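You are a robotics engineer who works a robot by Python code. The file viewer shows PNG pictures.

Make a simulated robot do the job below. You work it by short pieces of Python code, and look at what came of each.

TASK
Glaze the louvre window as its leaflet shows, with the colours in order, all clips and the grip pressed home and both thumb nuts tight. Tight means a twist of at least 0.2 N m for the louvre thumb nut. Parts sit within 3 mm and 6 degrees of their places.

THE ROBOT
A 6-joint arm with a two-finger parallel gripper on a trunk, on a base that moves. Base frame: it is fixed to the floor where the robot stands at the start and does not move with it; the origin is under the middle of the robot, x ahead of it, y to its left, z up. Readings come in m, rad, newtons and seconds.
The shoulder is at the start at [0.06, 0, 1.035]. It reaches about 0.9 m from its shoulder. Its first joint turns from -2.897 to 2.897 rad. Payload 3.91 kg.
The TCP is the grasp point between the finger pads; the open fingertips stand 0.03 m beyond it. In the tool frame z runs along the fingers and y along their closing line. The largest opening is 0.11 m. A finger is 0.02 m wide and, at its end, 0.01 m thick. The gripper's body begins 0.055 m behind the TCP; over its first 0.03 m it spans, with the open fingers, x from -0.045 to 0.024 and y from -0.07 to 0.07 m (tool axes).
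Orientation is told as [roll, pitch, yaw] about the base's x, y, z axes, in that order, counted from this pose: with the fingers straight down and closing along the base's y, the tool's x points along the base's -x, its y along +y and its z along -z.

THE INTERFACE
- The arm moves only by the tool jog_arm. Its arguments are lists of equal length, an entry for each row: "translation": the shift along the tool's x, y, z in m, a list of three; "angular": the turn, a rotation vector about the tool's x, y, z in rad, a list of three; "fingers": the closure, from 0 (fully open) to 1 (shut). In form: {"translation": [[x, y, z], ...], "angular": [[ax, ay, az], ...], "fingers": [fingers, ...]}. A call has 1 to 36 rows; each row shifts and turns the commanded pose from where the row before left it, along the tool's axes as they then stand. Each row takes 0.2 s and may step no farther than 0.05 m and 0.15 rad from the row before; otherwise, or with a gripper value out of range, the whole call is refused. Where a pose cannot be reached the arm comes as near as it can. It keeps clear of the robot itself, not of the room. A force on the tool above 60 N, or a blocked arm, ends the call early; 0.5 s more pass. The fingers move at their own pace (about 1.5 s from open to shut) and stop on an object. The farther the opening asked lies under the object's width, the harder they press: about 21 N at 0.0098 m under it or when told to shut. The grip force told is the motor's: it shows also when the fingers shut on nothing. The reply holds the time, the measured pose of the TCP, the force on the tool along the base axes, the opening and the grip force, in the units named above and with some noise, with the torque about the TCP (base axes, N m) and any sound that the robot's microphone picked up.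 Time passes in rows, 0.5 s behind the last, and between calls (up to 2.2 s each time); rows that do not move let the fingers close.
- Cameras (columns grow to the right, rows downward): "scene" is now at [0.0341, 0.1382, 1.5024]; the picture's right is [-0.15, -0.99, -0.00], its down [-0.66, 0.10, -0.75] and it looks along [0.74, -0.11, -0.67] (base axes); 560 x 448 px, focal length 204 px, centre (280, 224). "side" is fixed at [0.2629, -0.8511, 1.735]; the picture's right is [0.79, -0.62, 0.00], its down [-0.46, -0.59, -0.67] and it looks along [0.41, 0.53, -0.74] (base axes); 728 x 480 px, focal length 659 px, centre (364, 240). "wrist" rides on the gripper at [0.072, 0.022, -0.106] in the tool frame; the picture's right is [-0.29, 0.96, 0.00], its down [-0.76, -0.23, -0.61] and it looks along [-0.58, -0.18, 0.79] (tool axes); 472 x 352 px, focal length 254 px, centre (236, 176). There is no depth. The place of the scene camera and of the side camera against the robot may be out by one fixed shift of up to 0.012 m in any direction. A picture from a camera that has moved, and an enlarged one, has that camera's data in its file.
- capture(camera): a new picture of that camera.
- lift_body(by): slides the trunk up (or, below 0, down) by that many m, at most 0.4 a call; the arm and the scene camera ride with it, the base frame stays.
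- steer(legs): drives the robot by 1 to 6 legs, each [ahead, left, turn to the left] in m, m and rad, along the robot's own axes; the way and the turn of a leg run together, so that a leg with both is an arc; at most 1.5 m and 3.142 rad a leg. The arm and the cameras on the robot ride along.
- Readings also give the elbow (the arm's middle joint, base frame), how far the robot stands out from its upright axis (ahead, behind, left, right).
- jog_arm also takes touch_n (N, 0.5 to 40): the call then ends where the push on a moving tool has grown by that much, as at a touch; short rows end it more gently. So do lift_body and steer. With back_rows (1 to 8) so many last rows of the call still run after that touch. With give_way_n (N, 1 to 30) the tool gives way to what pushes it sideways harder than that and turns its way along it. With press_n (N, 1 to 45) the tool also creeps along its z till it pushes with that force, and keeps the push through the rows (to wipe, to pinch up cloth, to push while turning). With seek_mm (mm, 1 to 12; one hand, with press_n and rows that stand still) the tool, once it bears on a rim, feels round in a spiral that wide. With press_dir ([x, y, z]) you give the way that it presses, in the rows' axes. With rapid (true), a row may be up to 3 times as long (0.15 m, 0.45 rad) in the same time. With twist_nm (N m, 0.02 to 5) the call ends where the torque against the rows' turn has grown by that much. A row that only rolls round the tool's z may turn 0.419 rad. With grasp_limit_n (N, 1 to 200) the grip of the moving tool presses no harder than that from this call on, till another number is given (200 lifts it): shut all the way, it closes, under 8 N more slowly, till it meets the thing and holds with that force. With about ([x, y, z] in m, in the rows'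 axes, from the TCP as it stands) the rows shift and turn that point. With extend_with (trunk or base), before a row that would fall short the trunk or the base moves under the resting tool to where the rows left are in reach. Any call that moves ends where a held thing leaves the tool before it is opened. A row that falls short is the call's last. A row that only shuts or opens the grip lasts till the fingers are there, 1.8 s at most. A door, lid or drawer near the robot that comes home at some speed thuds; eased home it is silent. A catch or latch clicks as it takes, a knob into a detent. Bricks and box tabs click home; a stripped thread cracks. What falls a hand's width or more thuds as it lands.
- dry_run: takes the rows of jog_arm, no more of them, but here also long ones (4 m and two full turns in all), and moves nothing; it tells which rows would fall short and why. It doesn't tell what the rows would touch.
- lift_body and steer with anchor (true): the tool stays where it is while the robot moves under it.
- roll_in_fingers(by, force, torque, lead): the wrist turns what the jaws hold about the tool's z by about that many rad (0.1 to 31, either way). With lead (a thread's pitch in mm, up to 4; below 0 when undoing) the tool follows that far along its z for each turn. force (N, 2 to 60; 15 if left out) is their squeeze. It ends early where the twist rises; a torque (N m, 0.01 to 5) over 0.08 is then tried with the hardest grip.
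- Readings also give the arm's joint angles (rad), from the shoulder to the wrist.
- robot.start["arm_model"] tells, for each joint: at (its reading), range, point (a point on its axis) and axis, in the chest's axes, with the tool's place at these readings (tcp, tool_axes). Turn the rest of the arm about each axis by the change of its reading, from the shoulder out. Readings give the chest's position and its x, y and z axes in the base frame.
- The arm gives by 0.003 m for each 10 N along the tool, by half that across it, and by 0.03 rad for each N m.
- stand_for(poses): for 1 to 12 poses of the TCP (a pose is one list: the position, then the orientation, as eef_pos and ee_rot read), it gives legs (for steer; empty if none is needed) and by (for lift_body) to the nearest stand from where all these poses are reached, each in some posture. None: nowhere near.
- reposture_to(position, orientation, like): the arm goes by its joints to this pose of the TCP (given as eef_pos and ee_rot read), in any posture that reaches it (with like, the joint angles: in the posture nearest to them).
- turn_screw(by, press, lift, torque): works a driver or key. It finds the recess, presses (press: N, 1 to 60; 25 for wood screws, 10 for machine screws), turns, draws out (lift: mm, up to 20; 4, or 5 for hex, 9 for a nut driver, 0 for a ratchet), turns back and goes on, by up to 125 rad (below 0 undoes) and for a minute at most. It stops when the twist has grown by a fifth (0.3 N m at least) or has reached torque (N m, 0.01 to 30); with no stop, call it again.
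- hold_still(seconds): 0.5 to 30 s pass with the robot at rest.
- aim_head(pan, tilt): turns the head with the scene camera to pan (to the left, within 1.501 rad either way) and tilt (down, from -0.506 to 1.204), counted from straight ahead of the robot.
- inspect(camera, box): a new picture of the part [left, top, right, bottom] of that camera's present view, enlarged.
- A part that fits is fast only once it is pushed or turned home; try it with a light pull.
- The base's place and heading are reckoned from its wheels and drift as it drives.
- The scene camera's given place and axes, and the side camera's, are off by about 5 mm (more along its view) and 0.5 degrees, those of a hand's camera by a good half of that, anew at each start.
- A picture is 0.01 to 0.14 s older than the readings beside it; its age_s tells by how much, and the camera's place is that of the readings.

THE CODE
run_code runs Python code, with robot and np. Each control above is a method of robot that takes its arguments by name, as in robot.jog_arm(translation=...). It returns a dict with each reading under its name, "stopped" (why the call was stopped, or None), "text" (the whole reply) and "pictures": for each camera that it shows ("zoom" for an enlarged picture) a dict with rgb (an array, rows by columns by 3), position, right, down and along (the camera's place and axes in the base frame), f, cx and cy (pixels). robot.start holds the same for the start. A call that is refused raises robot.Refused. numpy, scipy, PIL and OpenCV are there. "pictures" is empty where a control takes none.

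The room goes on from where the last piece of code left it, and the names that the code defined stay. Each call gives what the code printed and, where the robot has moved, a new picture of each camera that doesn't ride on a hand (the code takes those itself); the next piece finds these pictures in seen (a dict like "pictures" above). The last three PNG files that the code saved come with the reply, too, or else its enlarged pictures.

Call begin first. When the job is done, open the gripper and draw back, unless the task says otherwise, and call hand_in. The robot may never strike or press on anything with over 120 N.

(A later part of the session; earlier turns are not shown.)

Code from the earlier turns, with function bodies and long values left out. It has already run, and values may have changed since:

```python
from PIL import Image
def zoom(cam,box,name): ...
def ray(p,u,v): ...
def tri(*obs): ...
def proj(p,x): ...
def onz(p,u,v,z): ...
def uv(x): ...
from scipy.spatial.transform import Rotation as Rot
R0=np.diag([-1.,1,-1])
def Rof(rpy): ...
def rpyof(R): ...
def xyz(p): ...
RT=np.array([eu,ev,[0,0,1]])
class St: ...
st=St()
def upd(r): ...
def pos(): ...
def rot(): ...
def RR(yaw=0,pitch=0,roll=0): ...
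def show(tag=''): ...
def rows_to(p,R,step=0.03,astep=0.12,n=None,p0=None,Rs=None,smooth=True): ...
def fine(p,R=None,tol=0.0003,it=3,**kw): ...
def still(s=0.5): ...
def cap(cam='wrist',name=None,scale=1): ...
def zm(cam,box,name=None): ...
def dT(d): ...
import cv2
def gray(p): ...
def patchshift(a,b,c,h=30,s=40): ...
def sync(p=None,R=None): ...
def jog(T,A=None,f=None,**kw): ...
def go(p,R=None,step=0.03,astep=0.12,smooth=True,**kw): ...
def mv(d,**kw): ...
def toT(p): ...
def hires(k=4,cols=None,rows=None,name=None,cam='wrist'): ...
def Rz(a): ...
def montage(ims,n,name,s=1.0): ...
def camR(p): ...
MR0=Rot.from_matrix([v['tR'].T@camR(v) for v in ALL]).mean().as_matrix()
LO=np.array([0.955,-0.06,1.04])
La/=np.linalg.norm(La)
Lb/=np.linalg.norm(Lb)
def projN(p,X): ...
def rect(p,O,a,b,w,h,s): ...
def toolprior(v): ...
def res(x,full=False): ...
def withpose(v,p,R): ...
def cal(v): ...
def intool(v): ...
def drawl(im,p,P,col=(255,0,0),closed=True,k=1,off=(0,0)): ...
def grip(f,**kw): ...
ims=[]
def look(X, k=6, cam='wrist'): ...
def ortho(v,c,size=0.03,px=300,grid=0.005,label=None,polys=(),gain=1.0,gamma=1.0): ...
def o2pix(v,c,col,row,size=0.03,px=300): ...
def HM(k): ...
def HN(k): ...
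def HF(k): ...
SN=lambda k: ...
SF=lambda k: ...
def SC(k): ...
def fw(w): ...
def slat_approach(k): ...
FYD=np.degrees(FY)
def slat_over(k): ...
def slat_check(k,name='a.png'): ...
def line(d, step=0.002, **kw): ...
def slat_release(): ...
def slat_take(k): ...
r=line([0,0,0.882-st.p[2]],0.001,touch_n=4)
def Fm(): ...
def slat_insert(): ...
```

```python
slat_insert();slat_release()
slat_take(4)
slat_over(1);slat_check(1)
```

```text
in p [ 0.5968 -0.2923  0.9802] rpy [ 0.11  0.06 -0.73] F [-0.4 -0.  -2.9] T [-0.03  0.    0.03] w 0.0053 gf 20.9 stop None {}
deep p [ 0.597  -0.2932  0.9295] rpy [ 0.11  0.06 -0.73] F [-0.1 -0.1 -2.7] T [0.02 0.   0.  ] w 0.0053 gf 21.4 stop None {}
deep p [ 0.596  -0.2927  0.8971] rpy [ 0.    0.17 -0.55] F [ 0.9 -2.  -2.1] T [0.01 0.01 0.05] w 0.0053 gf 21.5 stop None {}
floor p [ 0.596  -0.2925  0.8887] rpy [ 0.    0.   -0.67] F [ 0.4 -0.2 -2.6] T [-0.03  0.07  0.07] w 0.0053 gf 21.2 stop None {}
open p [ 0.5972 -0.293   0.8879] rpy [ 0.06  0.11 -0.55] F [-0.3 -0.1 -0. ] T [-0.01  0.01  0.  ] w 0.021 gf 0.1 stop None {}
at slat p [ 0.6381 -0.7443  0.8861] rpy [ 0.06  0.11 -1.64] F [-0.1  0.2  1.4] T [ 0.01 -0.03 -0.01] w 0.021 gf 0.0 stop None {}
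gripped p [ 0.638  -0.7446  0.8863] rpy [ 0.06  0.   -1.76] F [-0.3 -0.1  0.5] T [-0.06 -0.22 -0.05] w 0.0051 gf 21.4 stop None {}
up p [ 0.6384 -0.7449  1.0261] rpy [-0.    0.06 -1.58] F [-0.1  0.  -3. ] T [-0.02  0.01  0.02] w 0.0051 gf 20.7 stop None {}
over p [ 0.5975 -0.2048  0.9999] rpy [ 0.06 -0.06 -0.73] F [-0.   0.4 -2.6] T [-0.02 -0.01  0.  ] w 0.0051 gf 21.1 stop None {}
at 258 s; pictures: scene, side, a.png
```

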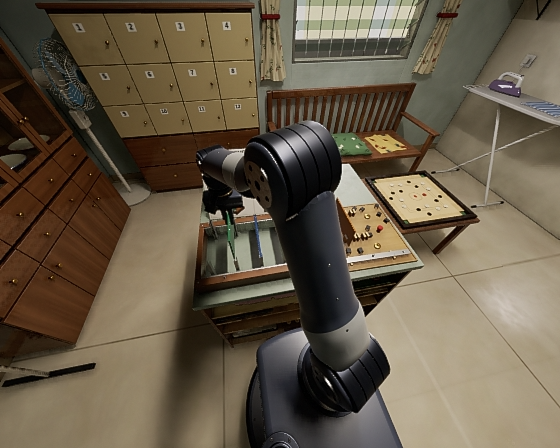

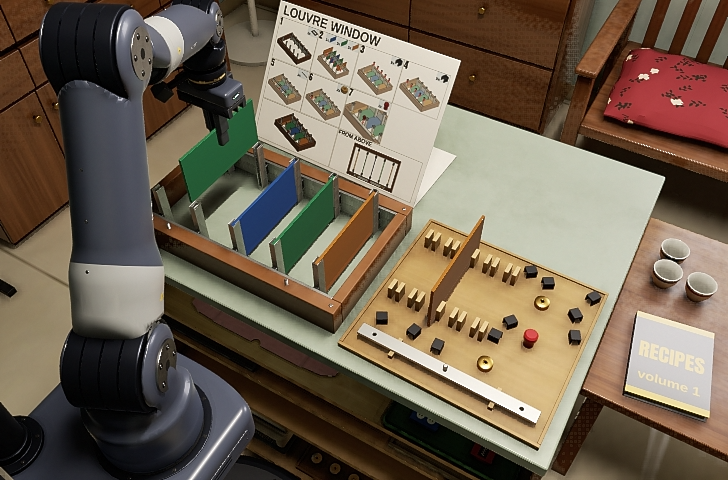

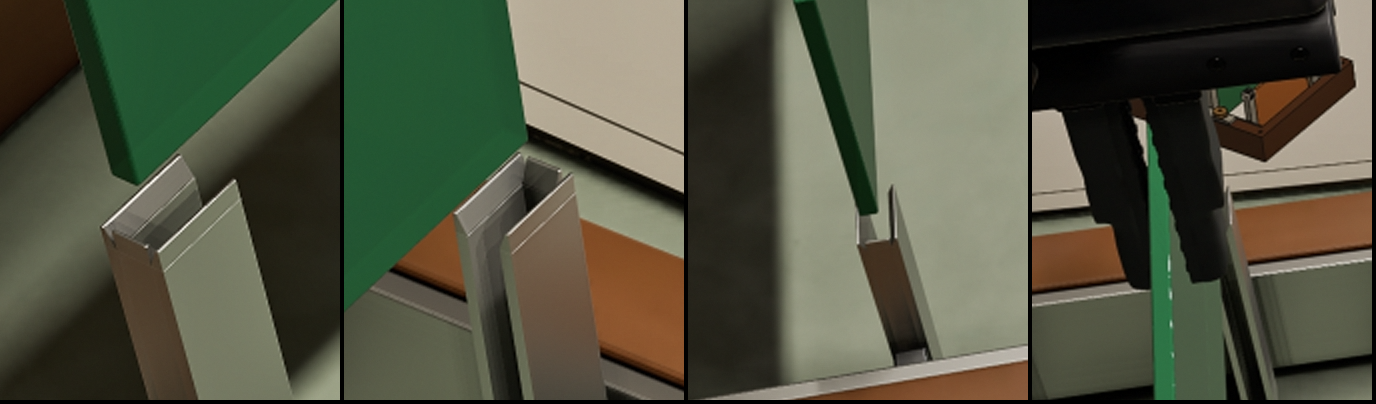

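```python
slat_insert();slat_release()
slat_take(2)
slat_over(0);slat_check(0)
```

```text
in p [ 0.5984 -0.2046  0.9809] rpy [ 0.06  0.11 -0.5 ] F [ 0.9  0.1 -2.5] T [-0.02 -0.06  0.  ] w 0.0051 gf 20.7 stop None {}
deep p [ 0.597  -0.2043  0.9332] rpy [-0.06  0.11 -0.61] F [ 0.4 -0.  -2.8] T [-0.04 -0.    0.05] w 0.0051 gf 20.2 stop None {}
deep p [ 0.597  -0.2042  0.8983] rpy [-0.06  0.   -0.61] F [ 1.4 -0.7 -2.8] T [-0.01 -0.06  0.07] w 0.0051 gf 20.6 stop None {}
deep p [ 0.5981 -0.2044  0.8977] rpy [-0.06  0.11 -0.61] F [ 1.3 -0.2 -2.5] T [-0.03 -0.02  0.04] w 0.0051 gf 20.9 stop None {}
floor p [ 0.5974 -0.2049  0.8873] rpy [ 0.    0.11 -0.73] F [-0.4  0.1 -2.8] T [ 0.02 -0.03  0.02] w 0.0051 gf 21.3 stop None {}
open p [ 0.5974 -0.2049  0.887 ] rpy [-0.    0.17 -0.73] F [-0.1  0.5  0.1] T [ 0.01 -0.    0.01] w 0.0214 gf 0.1 stop None {}
at slat p [ 0.6396 -0.6643  0.8868] rpy [ 0.    0.23 -1.7 ] F [-0.3  1.4  0.7] T [-0.01  0.03  0.  ] w 0.0214 gf 0.0 stop None {}
gripped p [ 0.6397 -0.6635  0.8861] rpy [-0.17 -0.11 -1.58] F [ 0.8  0.  -0.1] T [-0.04  0.01  0.03] w 0.0053 gf 21.0 stop None {}
up p [ 0.6411 -0.6624  1.0259] rpy [-0.17 -0.11 -1.58] F [ 0.1 -0.2 -2.9] T [-0.01  0.   -0.01] w 0.0053 gf 20.7 stop None {}
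over p [ 0.5987 -0.117   0.9983] rpy [-0.06  0.23 -0.5 ] F [ 0.3  0.5 -2.1] T [-0.01  0.03  0.  ] w 0.0053 gf 21.2 stop None {}
at 297 s; pictures: scene, side, a.png
```

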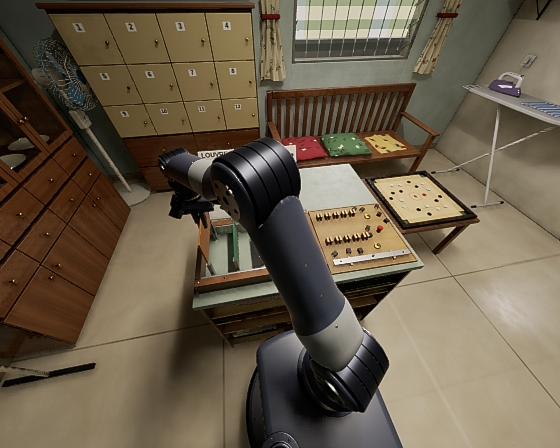

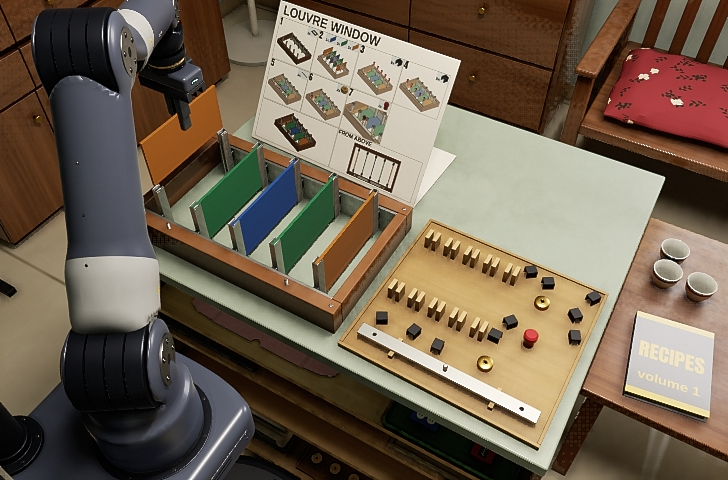

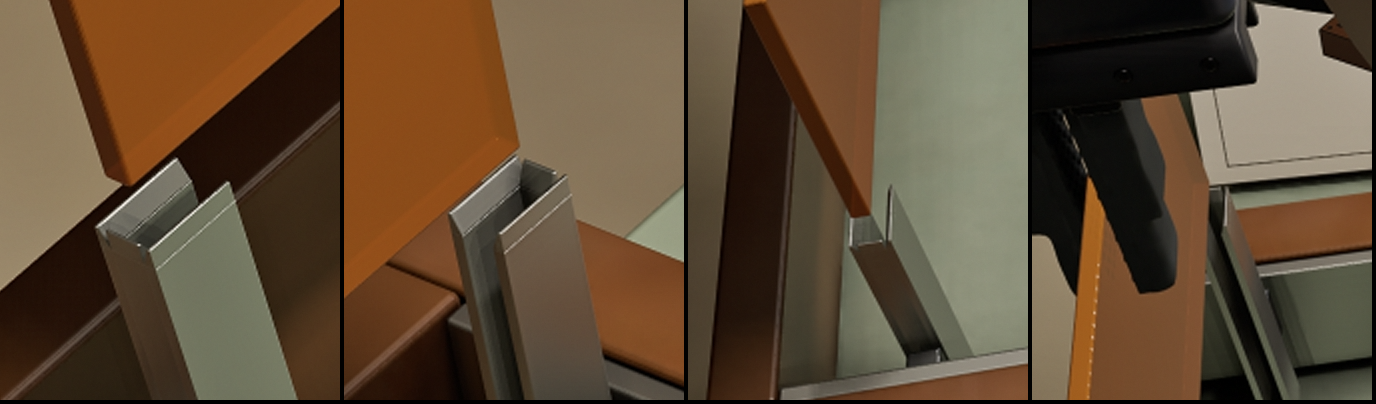

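```python
slat_insert();slat_release()
go([0.60,-0.12,1.0]);sync()
grip(0)
go([0.68,-0.30,1.05],RR(0,-30))
Lc=LO+0.265*La+0.135*Lb
ims=[look(LO+0.275*La+0.14*Lb,6)['rgb'],look(LO+0.335*La+0.065*Lb,6)['rgb'],look(LO+0.13*La+0.24*Lb,6)['rgb'],look(LO+0.34*La+0.24*Lb,6)['rgb']]
montage([cv2.resize(i[::-1,::-1],None,fx=1.5,fy=1.5,interpolation=cv2.INTER_CUBIC) for i in ims],2,'a.png')
```

```text
in p [ 0.5993 -0.1156  0.9849] rpy [-0.06  0.11 -0.38] F [ 1.3 -0.3 -2.3] T [-0.01 -0.02  0.01] w 0.0053 gf 21.0 stop None {}
Traceback (most recent call last):
  File "code35", line 2, in <module>
    slat_insert();slat_release()
    ~~~~~~~~~~~^^
  File "code32", line 5, in slat_insert
    assert not r['stopped']
           ^^^^^^^^^^^^^^^^
AssertionError
at 300 s; pictures: scene, side
```

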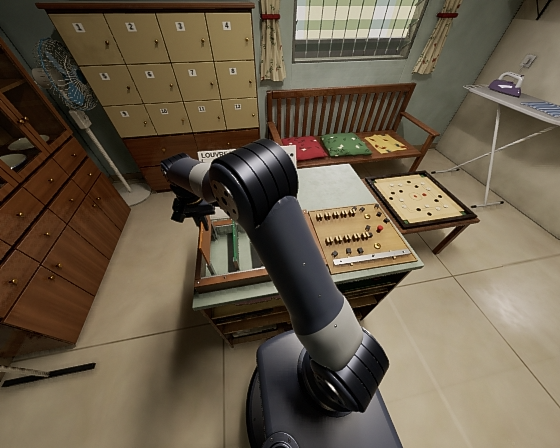

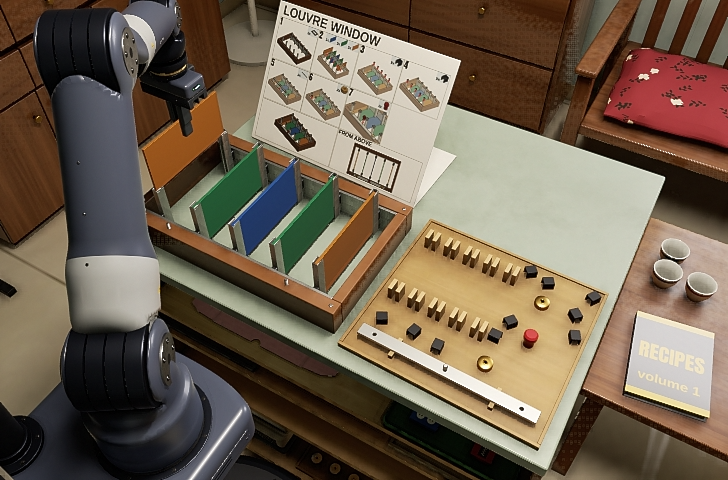

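```python
line([0.0007,0,0]);still(0.6);show('eased')
r=line([0,0,0.978-st.p[2]],0.001,touch_n=4);still(0.6);show(str(r['stopped']))
slat_check(0)
```

```text
eased p [ 0.5994 -0.1157  0.9849] rpy [-0.06  0.11 -0.38] F [ 0.4 -0.3 -2.6] T [ 0.   -0.02  0.03] w 0.0053 gf 21.2 stop None {}
None p [ 0.5991 -0.1161  0.9789] rpy [ 0.06  0.23 -0.5 ] F [-0.1  0.2 -2.8] T [ 0.04 -0.03 -0.01] w 0.0053 gf 20.8 stop None {}
at 303 s; pictures: scene, side, a.png
```

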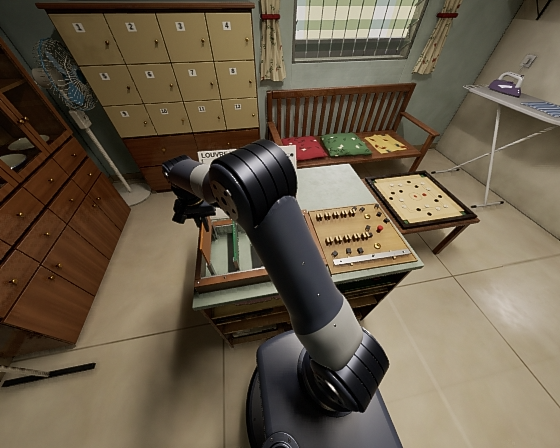

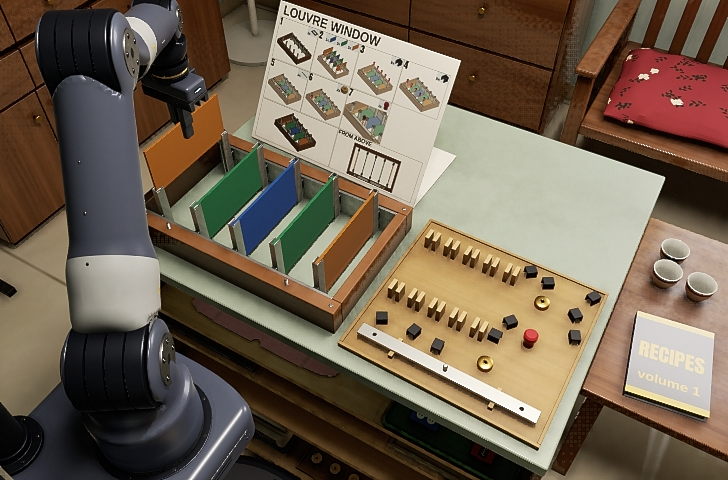

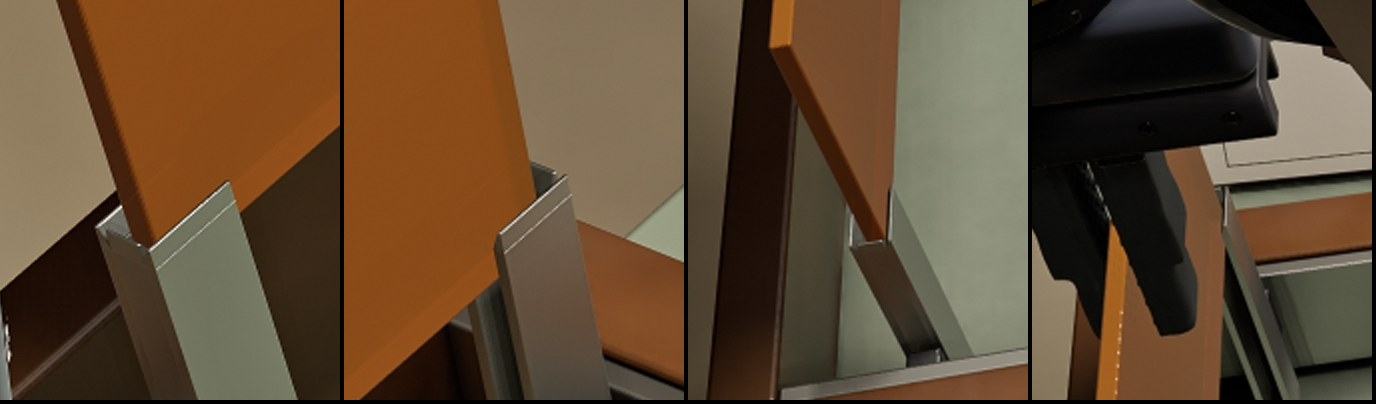

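```python
slat_insert();slat_release()
go([0.60,-0.12,1.0]);sync()
grip(0)
go([0.68,-0.30,1.05],RR(0,-30))
ims=[look(LO+0.275*La+0.14*Lb,6)['rgb'],look(LO+0.335*La+0.065*Lb,6)['rgb'],look(LO+0.13*La+0.24*Lb,6)['rgb'],look(LO+0.34*La+0.24*Lb,6)['rgb']]
montage([cv2.resize(i[::-1,::-1],None,fx=1.5,fy=1.5,interpolation=cv2.INTER_CUBIC) for i in ims],2,'a.png')
```

```text
in p [ 0.6001 -0.1165  0.9815] rpy [-0.06  0.23 -0.38] F [ 0.   0.1 -2.7] T [-0.02  0.03  0.  ] w 0.0053 gf 21.5 stop None {}
deep p [ 0.5989 -0.1166  0.9323] rpy [-0.06  0.11 -0.5 ] F [ 0.5  0.3 -2.4] T [ 0.01 -0.    0.01] w 0.0053 gf 20.5 stop None {}
deep p [ 0.5985 -0.1169  0.8985] rpy [-0.06  0.   -0.44] F [ 1.3  0.3 -3. ] T [-0.03 -0.11 -0.04] w 0.0053 gf 20.8 stop None {}
floor p [ 0.5992 -0.1169  0.8879] rpy [-0.06  0.11 -0.44] F [ 0.3 -0.2 -2.2] T [-0.01 -0.09  0.  ] w 0.0053 gf 20.7 stop None {}
open p [ 0.5989 -0.1165  0.8879] rpy [-0.17  0.11 -0.44] F [0.3 0.  0.3] T [ 0.03 -0.06  0.01] w 0.0215 gf 0.1 stop None {}
at 322 s; pictures: scene, side, a.png
```

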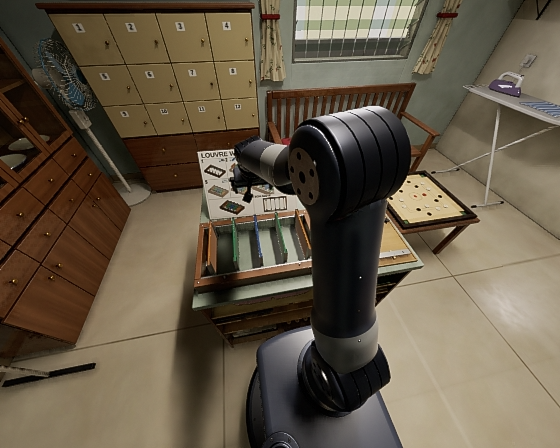

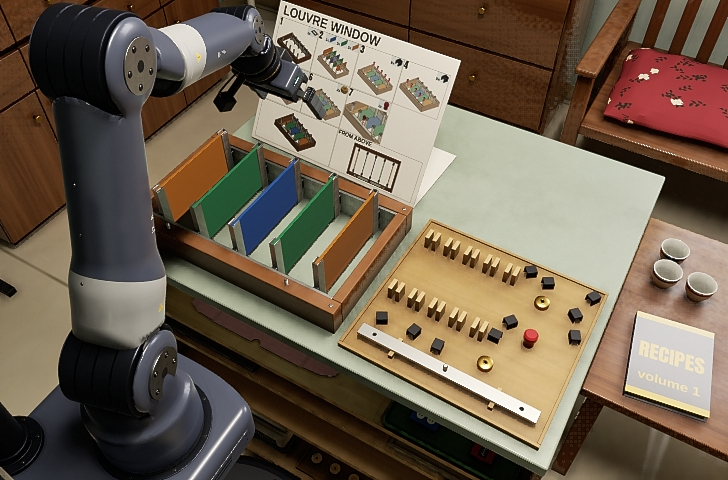

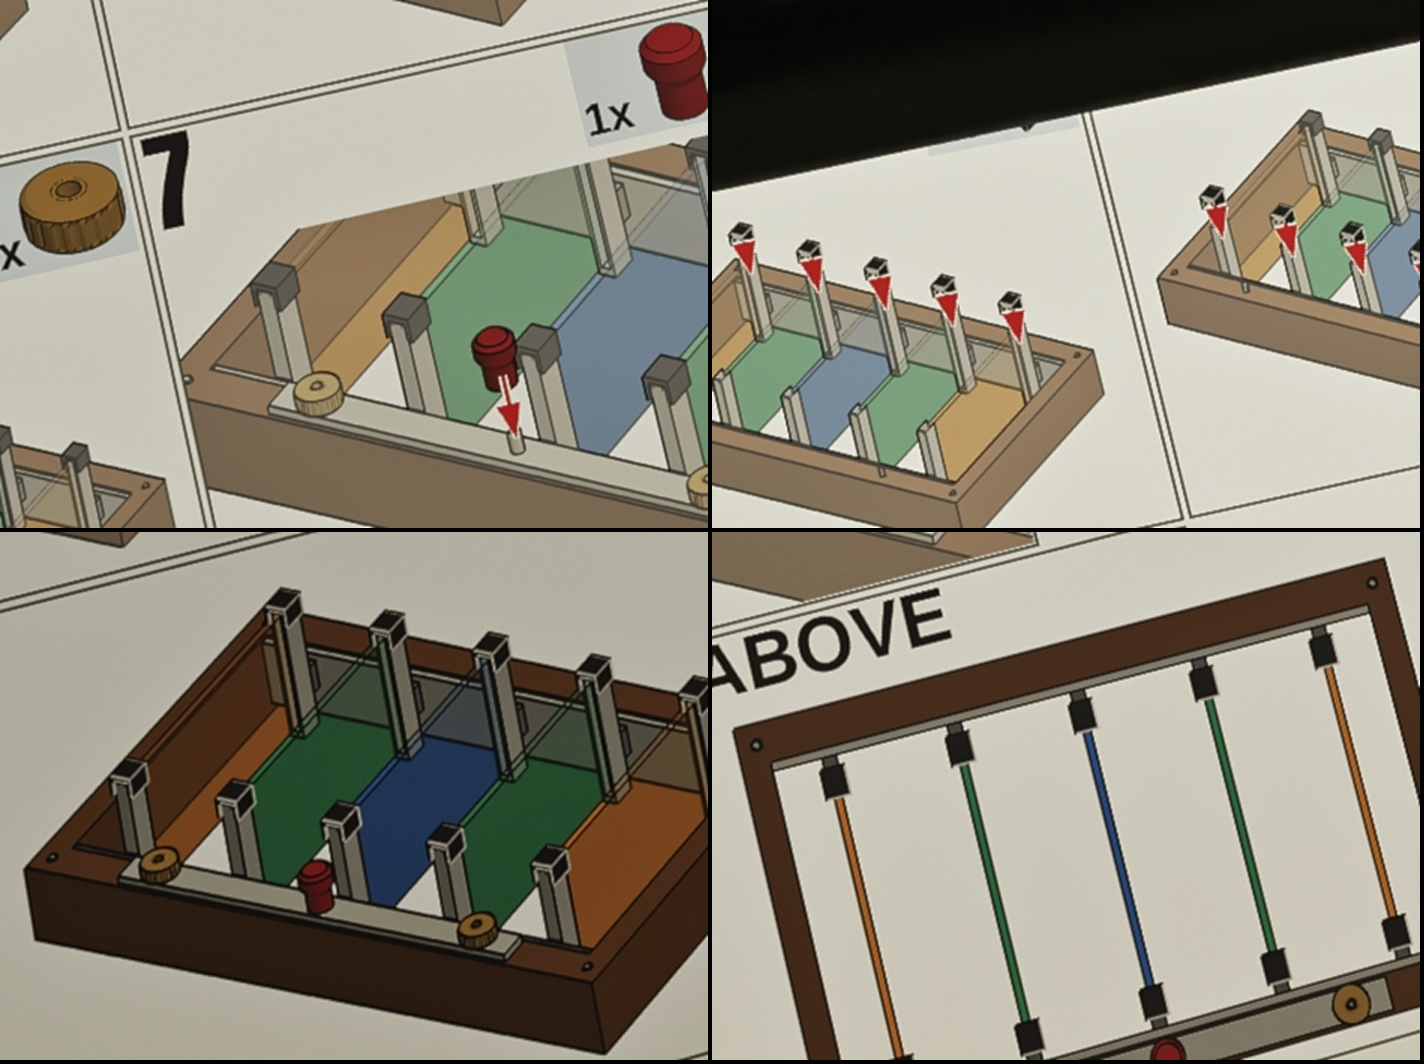

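```python
CL=[np.array(p) for p in [(0.515,-0.587,0.803),(0.516,-0.649,0.803),(0.511,-0.696,0.803),(0.576,-0.773,0.803),(0.615,-0.785,0.803)]]
go([0.60,-0.45,1.02],RR(0));go([0.52,-0.64,0.97]);go([0.52,-0.64,0.90]);sync()
A_=[look(c) for c in CL[:3]]
go([0.50,-0.66,0.90],RR(-90))
B_=[look(c) for c in CL[:3]]
go([0.46,-0.64,0.89],RR(0))
C_=[look(c) for c in CL[:3]]
montage([ortho(v,CL[i%3],size=0.04,px=400,gamma=0.6) for i,v in enumerate(A_+B_+C_)],3,'a.png')
```

```text
at 336 s; pictures: scene, side, a.png
```

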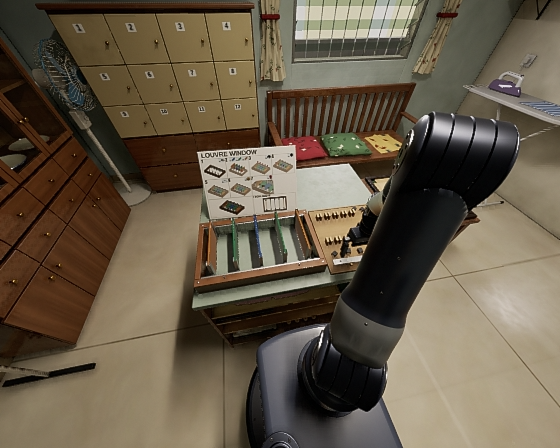

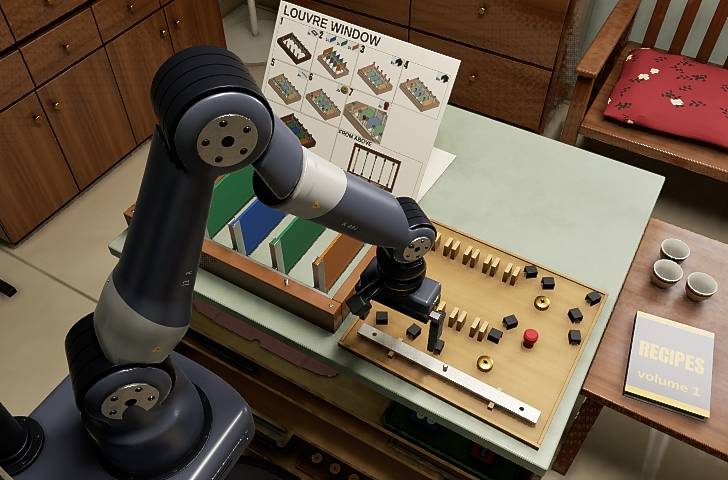

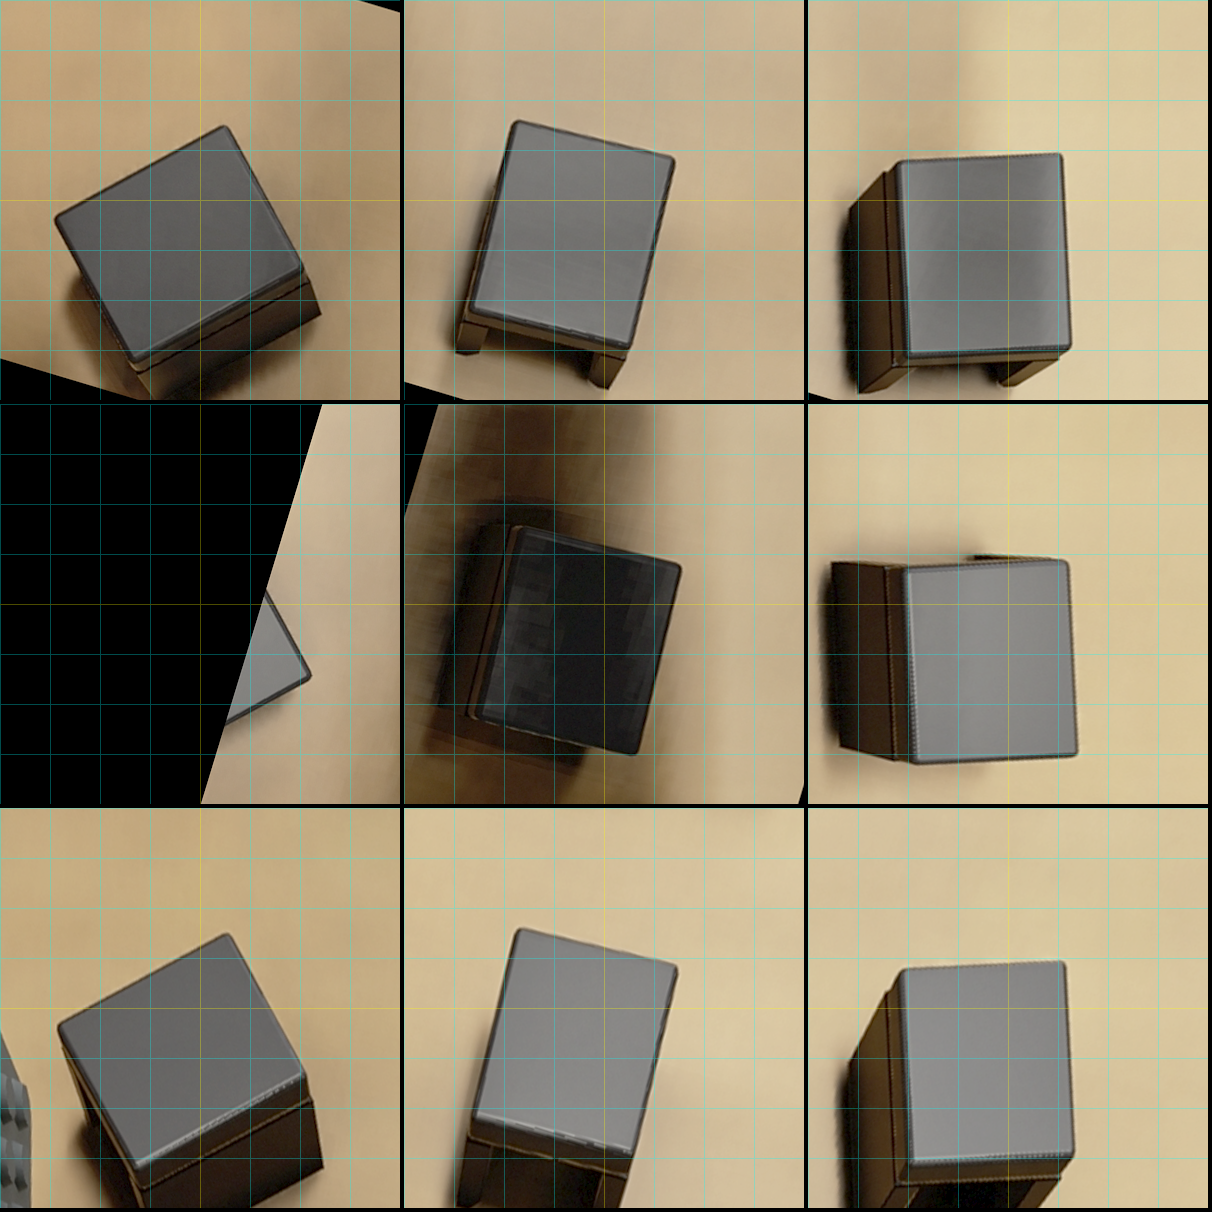

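```python
go([0.44,-0.68,0.88],RR(0,-20))
def br(im,g=0.45): return (255*(im/255.)**g).astype(np.uint8)
a=look(np.array([0.5055,-0.6935,0.795]),10);b=look(np.array([0.5125,-0.6458,0.795]),10)
montage([cv2.resize(br(i['rgb'][::-1,::-1]),None,fx=1.5,fy=1.5,interpolation=cv2.INTER_CUBIC) for i in [a,b]],2,'a.png');show()
```

```text
p [ 0.4388 -0.6797  0.8804] rpy [  0.06 -19.71  -0.27] F [ 0.4 -0.6 -1.2] T [-0.03  0.    0.  ] w 0.1099 gf 0.1 stop None {}
at 337 s; pictures: scene, side, a.png
```

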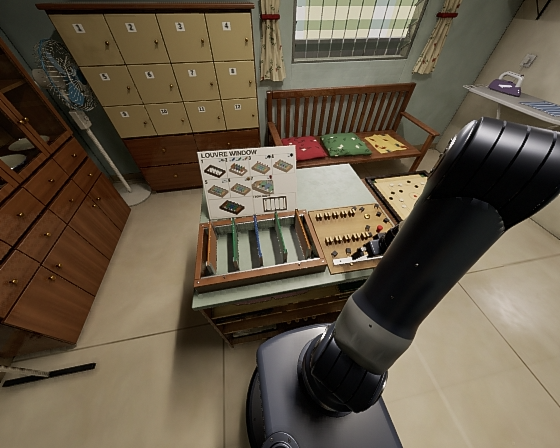

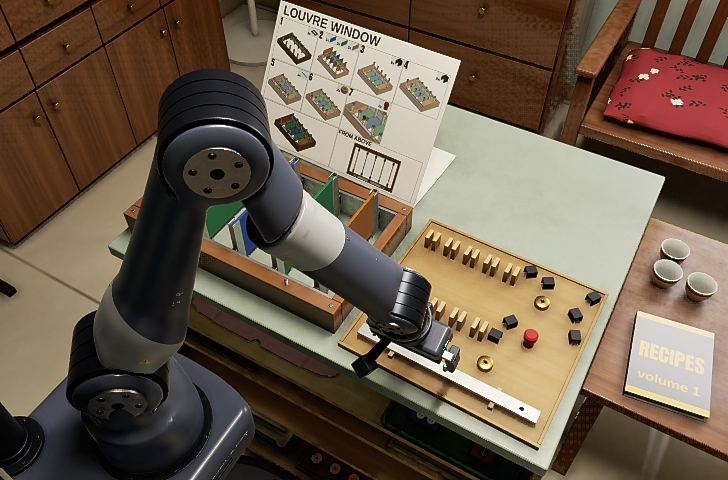

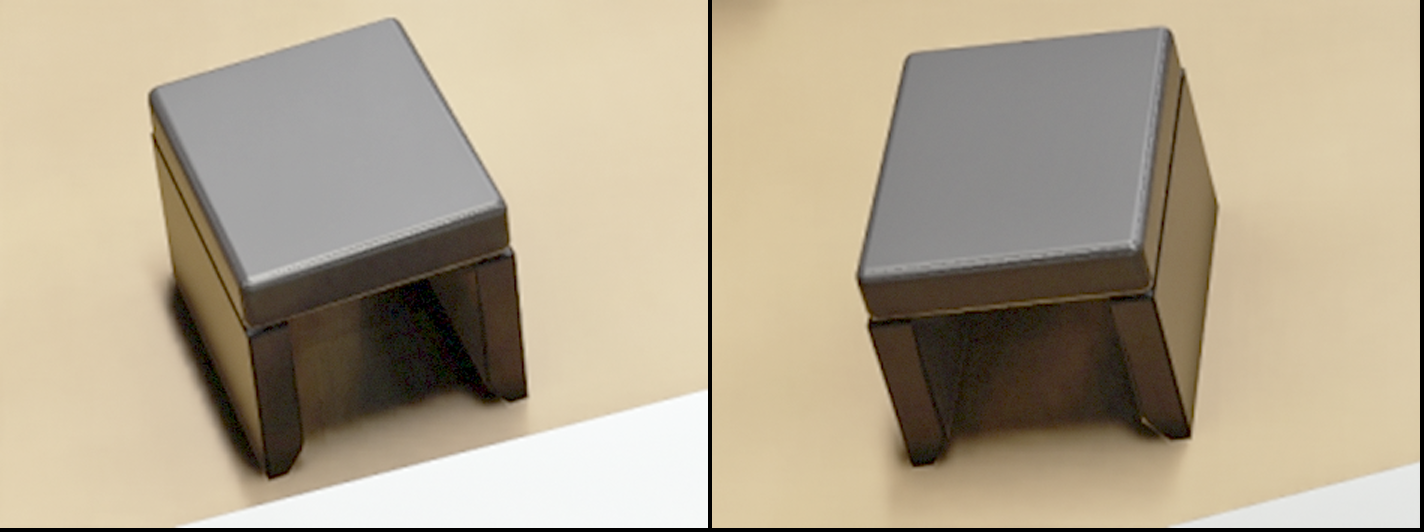

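```python
from scipy import ndimage as ndi
def rectpoly(c,yaw,L,W):
    a=np.array([np.cos(np.radians(yaw)),np.sin(np.radians(yaw)),0]);b=np.array([-a[1],a[0],0])
    return np.array([c+a*L/2+b*W/2,c-a*L/2+b*W/2,c-a*L/2-b*W/2,c+a*L/2-b*W/2])
def fitclip(v,c,size=0.05,px=500):
    im=ortho(v,c,size=size,px=px,grid=0).astype(float);s=size/px
    im=cv2.GaussianBlur(im,(0,0),1.0)
    m=((im[...,2]+1)/(im[...,0]+1)>0.88)&(im.sum(2)>6)&(im.sum(2)<560)
    m=ndi.binary_opening(m,iterations=6)
    lab,n=ndi.label(m)
    best=max(range(1,n+1),key=lambda i:(lab[px//2-80:px//2+80,px//2-80:px//2+80]==i).sum())
    mm=ndi.binary_fill_holes(lab==best)
    pts=np.argwhere(mm)[:,::-1].astype(np.float32)+0.5
    (cx,cy),(w,h),ang=cv2.minAreaRect(pts)
    if w<h: w,h=h,w;ang+=90
    d=np.array([np.cos(np.radians(ang)),np.sin(np.radians(ang))])
    yaw=np.degrees(np.arctan2(-d[0],-d[1]));yaw=(yaw+90)%180-90
    C=np.array([c[0]+size/2-cy*s,c[1]+size/2-cx*s,c[2]])
    return C,yaw,(w*s*1000,h*s*1000)
for i in range(3):
    for v in [A_[i],C_[i]]: print(i,fitclip(v,CL[i]))
go([0.50,-0.68,0.95],RR(0));go([0.56,-0.70,1.0]);sync()
v=cal(hires(3,rows=[0,1]))
fits=[]
for i,c in enumerate(CL):
    try: fits.append(fitclip(v,c));print(fits[-1])
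    except Exception as e: print(i,e)
polys=[]
for C,yaw,_ in fits: polys+=[rectpoly(C,yaw,0.02,0.0166),rectpoly(C,yaw,0.02,0.044)]
Image.fromarray(ortho(v,[0.58,-0.70,0.803],size=0.32,px=960,grid=0.02,polys=polys)).save('a.png')
```

```text
0 (array([ 0.5108, -0.585 ,  0.803 ]), np.float64(-61.090816497802734), (19.112181091308596, 15.960789489746094))
0 (array([ 0.5106, -0.5853,  0.803 ]), np.float64(-61.24287796020508), (19.176554870605468, 16.256826782226565))
1 (array([ 0.5126, -0.6458,  0.803 ]), np.float64(-13.134021759033203), (19.272320556640626, 16.17225799560547))
1 (array([ 0.5125, -0.6461,  0.803 ]), np.float64(-13.324530601501465), (19.31308135986328, 16.191543579101566))
2 (array([ 0.5055, -0.6935,  0.803 ]), np.float64(3.0664901733398153), (19.30267791748047, 16.264178466796878))
2 (array([ 0.5054, -0.6939,  0.803 ]), np.float64(2.9207229614257812), (19.378877258300783, 16.22685394287109))
Traceback (most recent call last):
  File "code40", line 24, in <module>
    v=cal(hires(3,rows=[0,1]))
          ~~~~~^^^^^^^^^^^^^^
  File "code16", line 16, in hires
    else: assert abs(p['cx']+b*W-first['cx'])<0.3 and abs(p['cy']+a*H-first['cy'])<0.3,(p['cx'],p['cy'],first['cx'],first['cy'])
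                 ^^^^^^^^^^^^^^^^^^^^^^^^^^^^^^^^^^^^^^^^^^^^^^^^^^^^^^^^^^^^^^^^^^^^^
AssertionError: (236.0, 527.8, 708.2, 528.1)
at 341 s; pictures: scene, side, 612_zoom.png, 613_zoom.png
```

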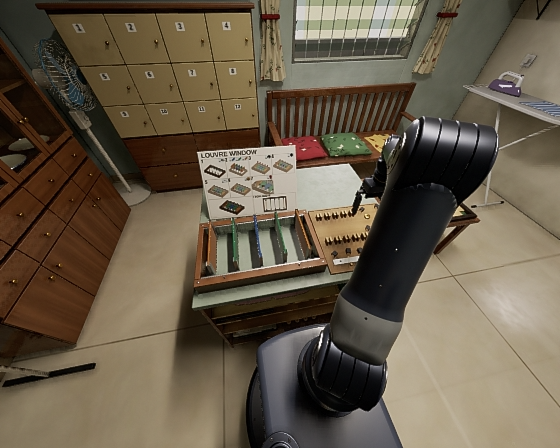

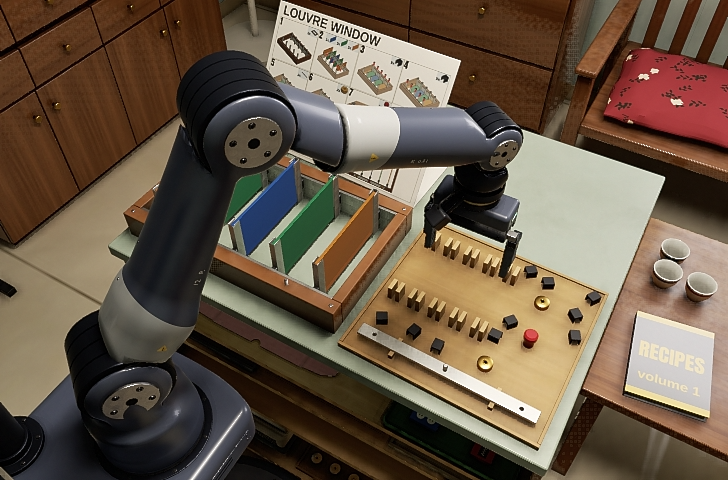

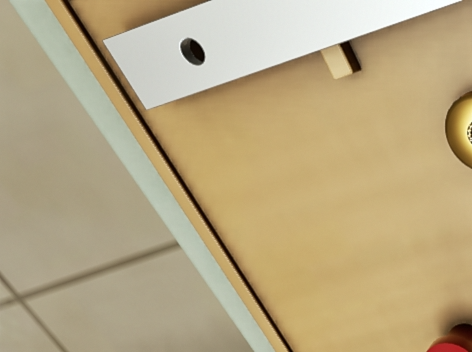

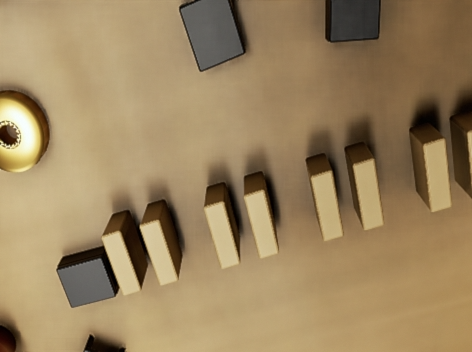

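```python
go([0.53,-0.74,1.05])
vt=cal(hires(4,rows=[0,1,2]))
CL=[np.array([*p,0.803]) for p in [(0.511,-0.585),(0.5126,-0.646),(0.5055,-0.6937),(0.571,-0.770),(0.610,-0.783),(0.735,-0.774),(0.724,-0.811),(0.732,-0.892),(0.679,-0.876),(0.637,-0.888)]]
polys=[]
for i,c in enumerate(CL):
    try:
        C,yaw,d=fitclip(vt,c);print(i,C,round(yaw,1),np.round(d,1));polys+=[rectpoly(C,yaw,0.02,0.0166),rectpoly(C,yaw,0.02,0.044)]
    except Exception as e: print(i,e)
Image.fromarray(ortho(vt,[0.61,-0.735,0.803],size=0.38,px=1140,grid=0,polys=polys)).save('a.png')
```

```text
0 [ 0.5168 -0.5884  0.803 ] 73.0 [16.5  8.8]
1 [ 0.5118 -0.6457  0.803 ] -13.2 [18.9 15.8]
2 [ 0.5048 -0.6934  0.803 ] 2.9 [18.9 15.9]
3 [ 0.5719 -0.769   0.803 ] 87.6 [18.9 16. ]
4 [ 0.6109 -0.7815  0.803 ] -40.4 [18.8 15.7]
5 [ 0.7348 -0.7734  0.803 ] -52.0 [19.6 16.3]
6 [ 0.7247 -0.8095  0.803 ] -60.4 [18.8 16.1]
7 [ 0.7315 -0.8908  0.803 ] -32.3 [20.1 16. ]
8 [ 0.6796 -0.8745  0.803 ] 44.1 [18.7 15.8]
9 [ 0.6353 -0.8876  0.803 ] 24.5 [18.9 16.6]
at 343 s; pictures: scene, side, a.png
```

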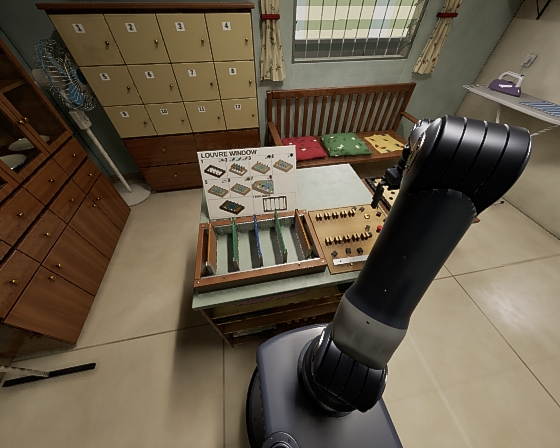

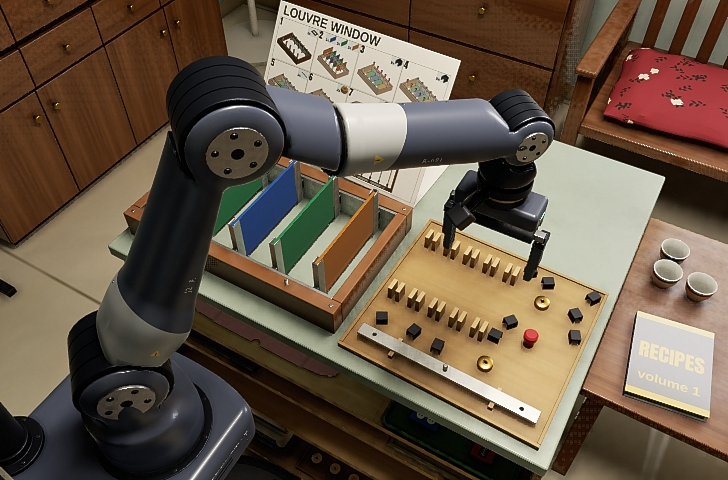

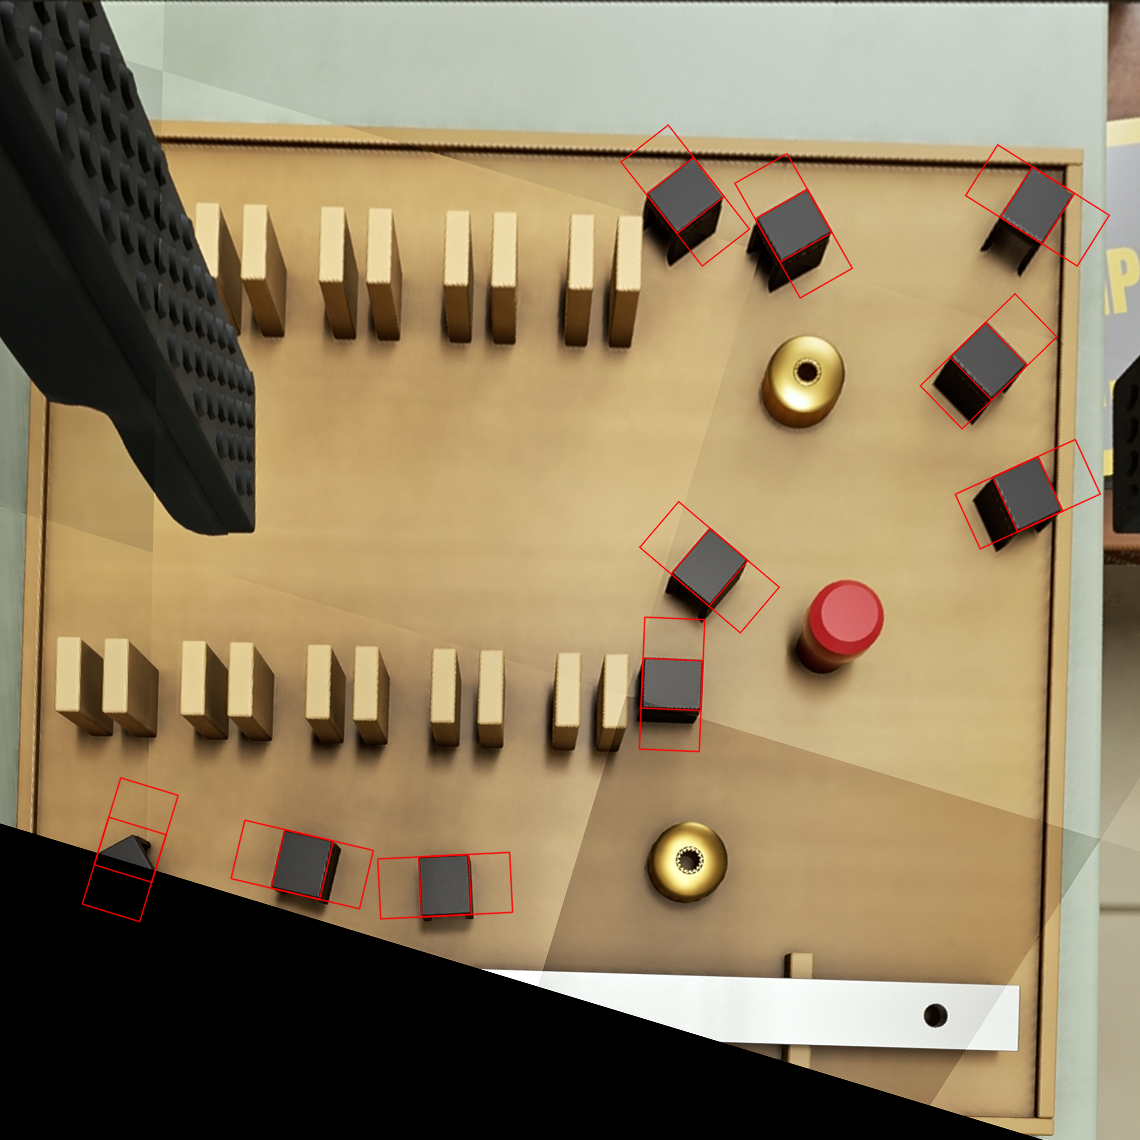

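```python
def cmdpose(v): return withpose(v,v['cp'],Rot.from_matrix([v['tR'],camR(v)@MR0.T]).mean().as_matrix())
ZC=0.803
def clip_hover(c,yaw,zh=0.868):
    c=np.array(c,float)
    go(np.r_[st.p[:2],max(st.p[2],0.955)])
    grip(fw(0.036))
    go(np.r_[c[:2],0.955],RR(yaw));sync()
    go(np.r_[c[:2],zh],step=0.02)
    for it in range(3):
        v=cmdpose(look(c,5))
        C,y,d=fitclip(v,c);y=yaw+((y-yaw+90)%180-90)
        print('fit',C,round(y,1),np.round(d,1),'err',np.round((C-st.p)[:2]*1000,2))
        assert 18.3<d[0]<20.6 and 15.3<d[1]<17.2
        im=ortho(v,c,size=0.05,px=300,polys=[rectpoly(C,y,0.02,0.0166)],gamma=0.7)
        if np.linalg.norm((C-st.p)[:2])<0.0006 and abs(y-yaw)<0.6: break
        c=C;yaw=y;go(np.r_[c[:2],zh],RR(yaw))
    st.clip=(C,y)
    return im
def clip_pick(zg=0.8215,w=0.023):
    C,y=st.clip
    grip(fw(w))
    go(np.r_[C[:2],0.842],RR(y),step=0.01)
    r=line([0,0,zg-st.p[2]],0.003,touch_n=4);show('down')
    assert not r['stopped']
    grip(1.0);still(0.5);show('gripped')
    st.ztop=st.p[2]-ZC
    go(st.p+[0,0,0.03],step=0.01);go(np.r_[st.p[:2],0.96],step=0.025);show('up')
    assert 0.013<st.r['grip_width']<0.019
def toolview(v,z,size=0.05,px=300,polys=(),**kw):
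    # ortho picture in a frame aligned with the tool (x forward = -tool x), plane z (tool) below the TCP
    q=withpose(v,np.zeros(3),R0)
    return ortho(q,[0,0,-z],size=size,px=px,polys=polys,**kw)
def looktool(p,k=5): return look(st.p+st.R@np.array(p),k)
im=clip_hover([0.5055,-0.6937,ZC],3.0)
clip_pick()
v=looktool([0,0,0.025])
montage([im,toolview(v,st.ztop,polys=[rectpoly(np.zeros(3),0,0.02,0.0166)],gamma=0.5),br(v['rgb'][::-1,::-1],0.6)],3,'a.png')
```

```text
fit [ 0.5042 -0.6938  0.803 ] 2.9 [19.1 16. ] err [-1.25 -0.06]
fit [ 0.5042 -0.6943  0.803 ] 2.9 [19.  15.5] err [-0.01 -0.53]
down p [ 0.5049 -0.6937  0.8215] rpy [ 0.06 -0.23  2.83] F [ 0.   0.6 -0.6] T [ 0.04  0.   -0.01] w 0.0228 gf 0.1 stop None {}
gripped p [ 0.504  -0.6937  0.822 ] rpy [ 0.06 -0.23  2.83] F [ 0.3 -0.1 -0.1] T [ 0.04  0.01 -0.02] w 0.0164 gf 20.8 stop None {}
up p [ 0.5036 -0.6947  0.9598] rpy [ 0.06 -0.23  2.83] F [0.4 0.2 0.4] T [ 0.01 -0.01  0.  ] w 0.0164 gf 21.2 stop None {}
at 357 s; pictures: scene, side, a.png
```

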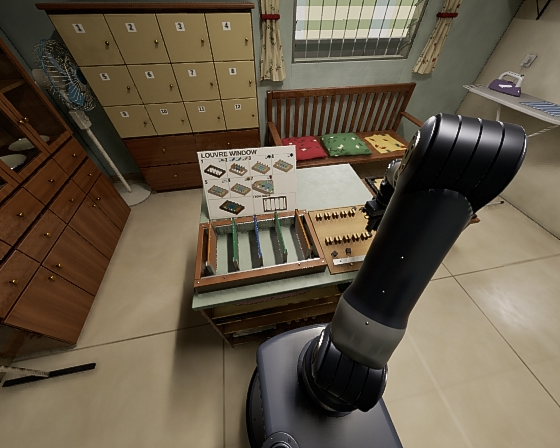

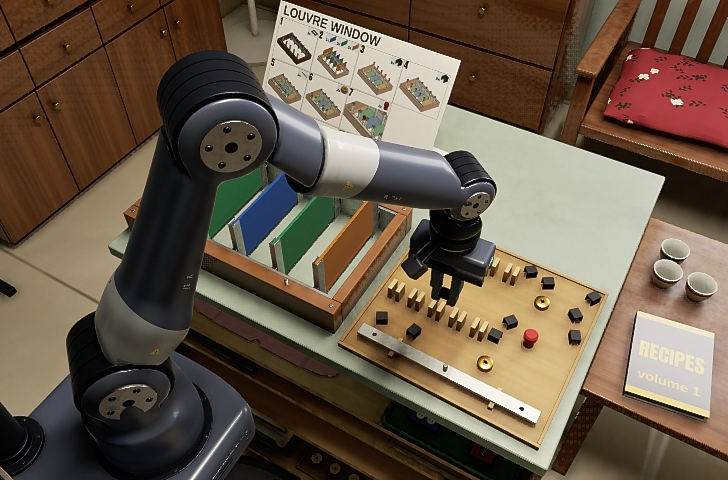

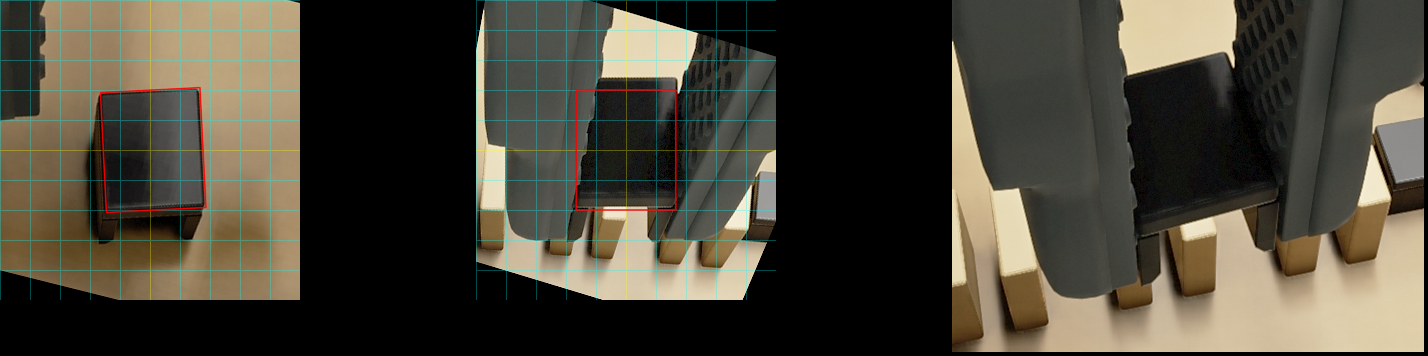

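```python
ZH=0.8935
go(np.r_[HF(4)[:2],0.96],RR(FYD));sync()
go(np.r_[HF(4)[:2],0.945],step=0.01);show()
v=looktool([0,0,0.04])
off=np.array([0.006,0.008,-0.007])
a=look(st.p+[0,0,-0.035]+off,12,'side');b=look(st.p+[0,0,-0.035]+off,12,'scene')
montage([toolview(v,st.p[2]-ZH,size=0.04,px=480,polys=[rectpoly(np.zeros(3),0,0.018,0.0112)],gamma=0.6),br(a['rgb'][:,130:600],0.6),br(b['rgb'][:,60:500],0.6)],3,'a.png')
```

```text
p [ 0.6917 -0.4706  0.9449] rpy [ 0.    0.23 -0.55] F [ 0.5 -0.2  0.2] T [-0.01  0.    0.01] w 0.0164 gf 21.2 stop None {}
at 361 s; pictures: scene, side, a.png
```

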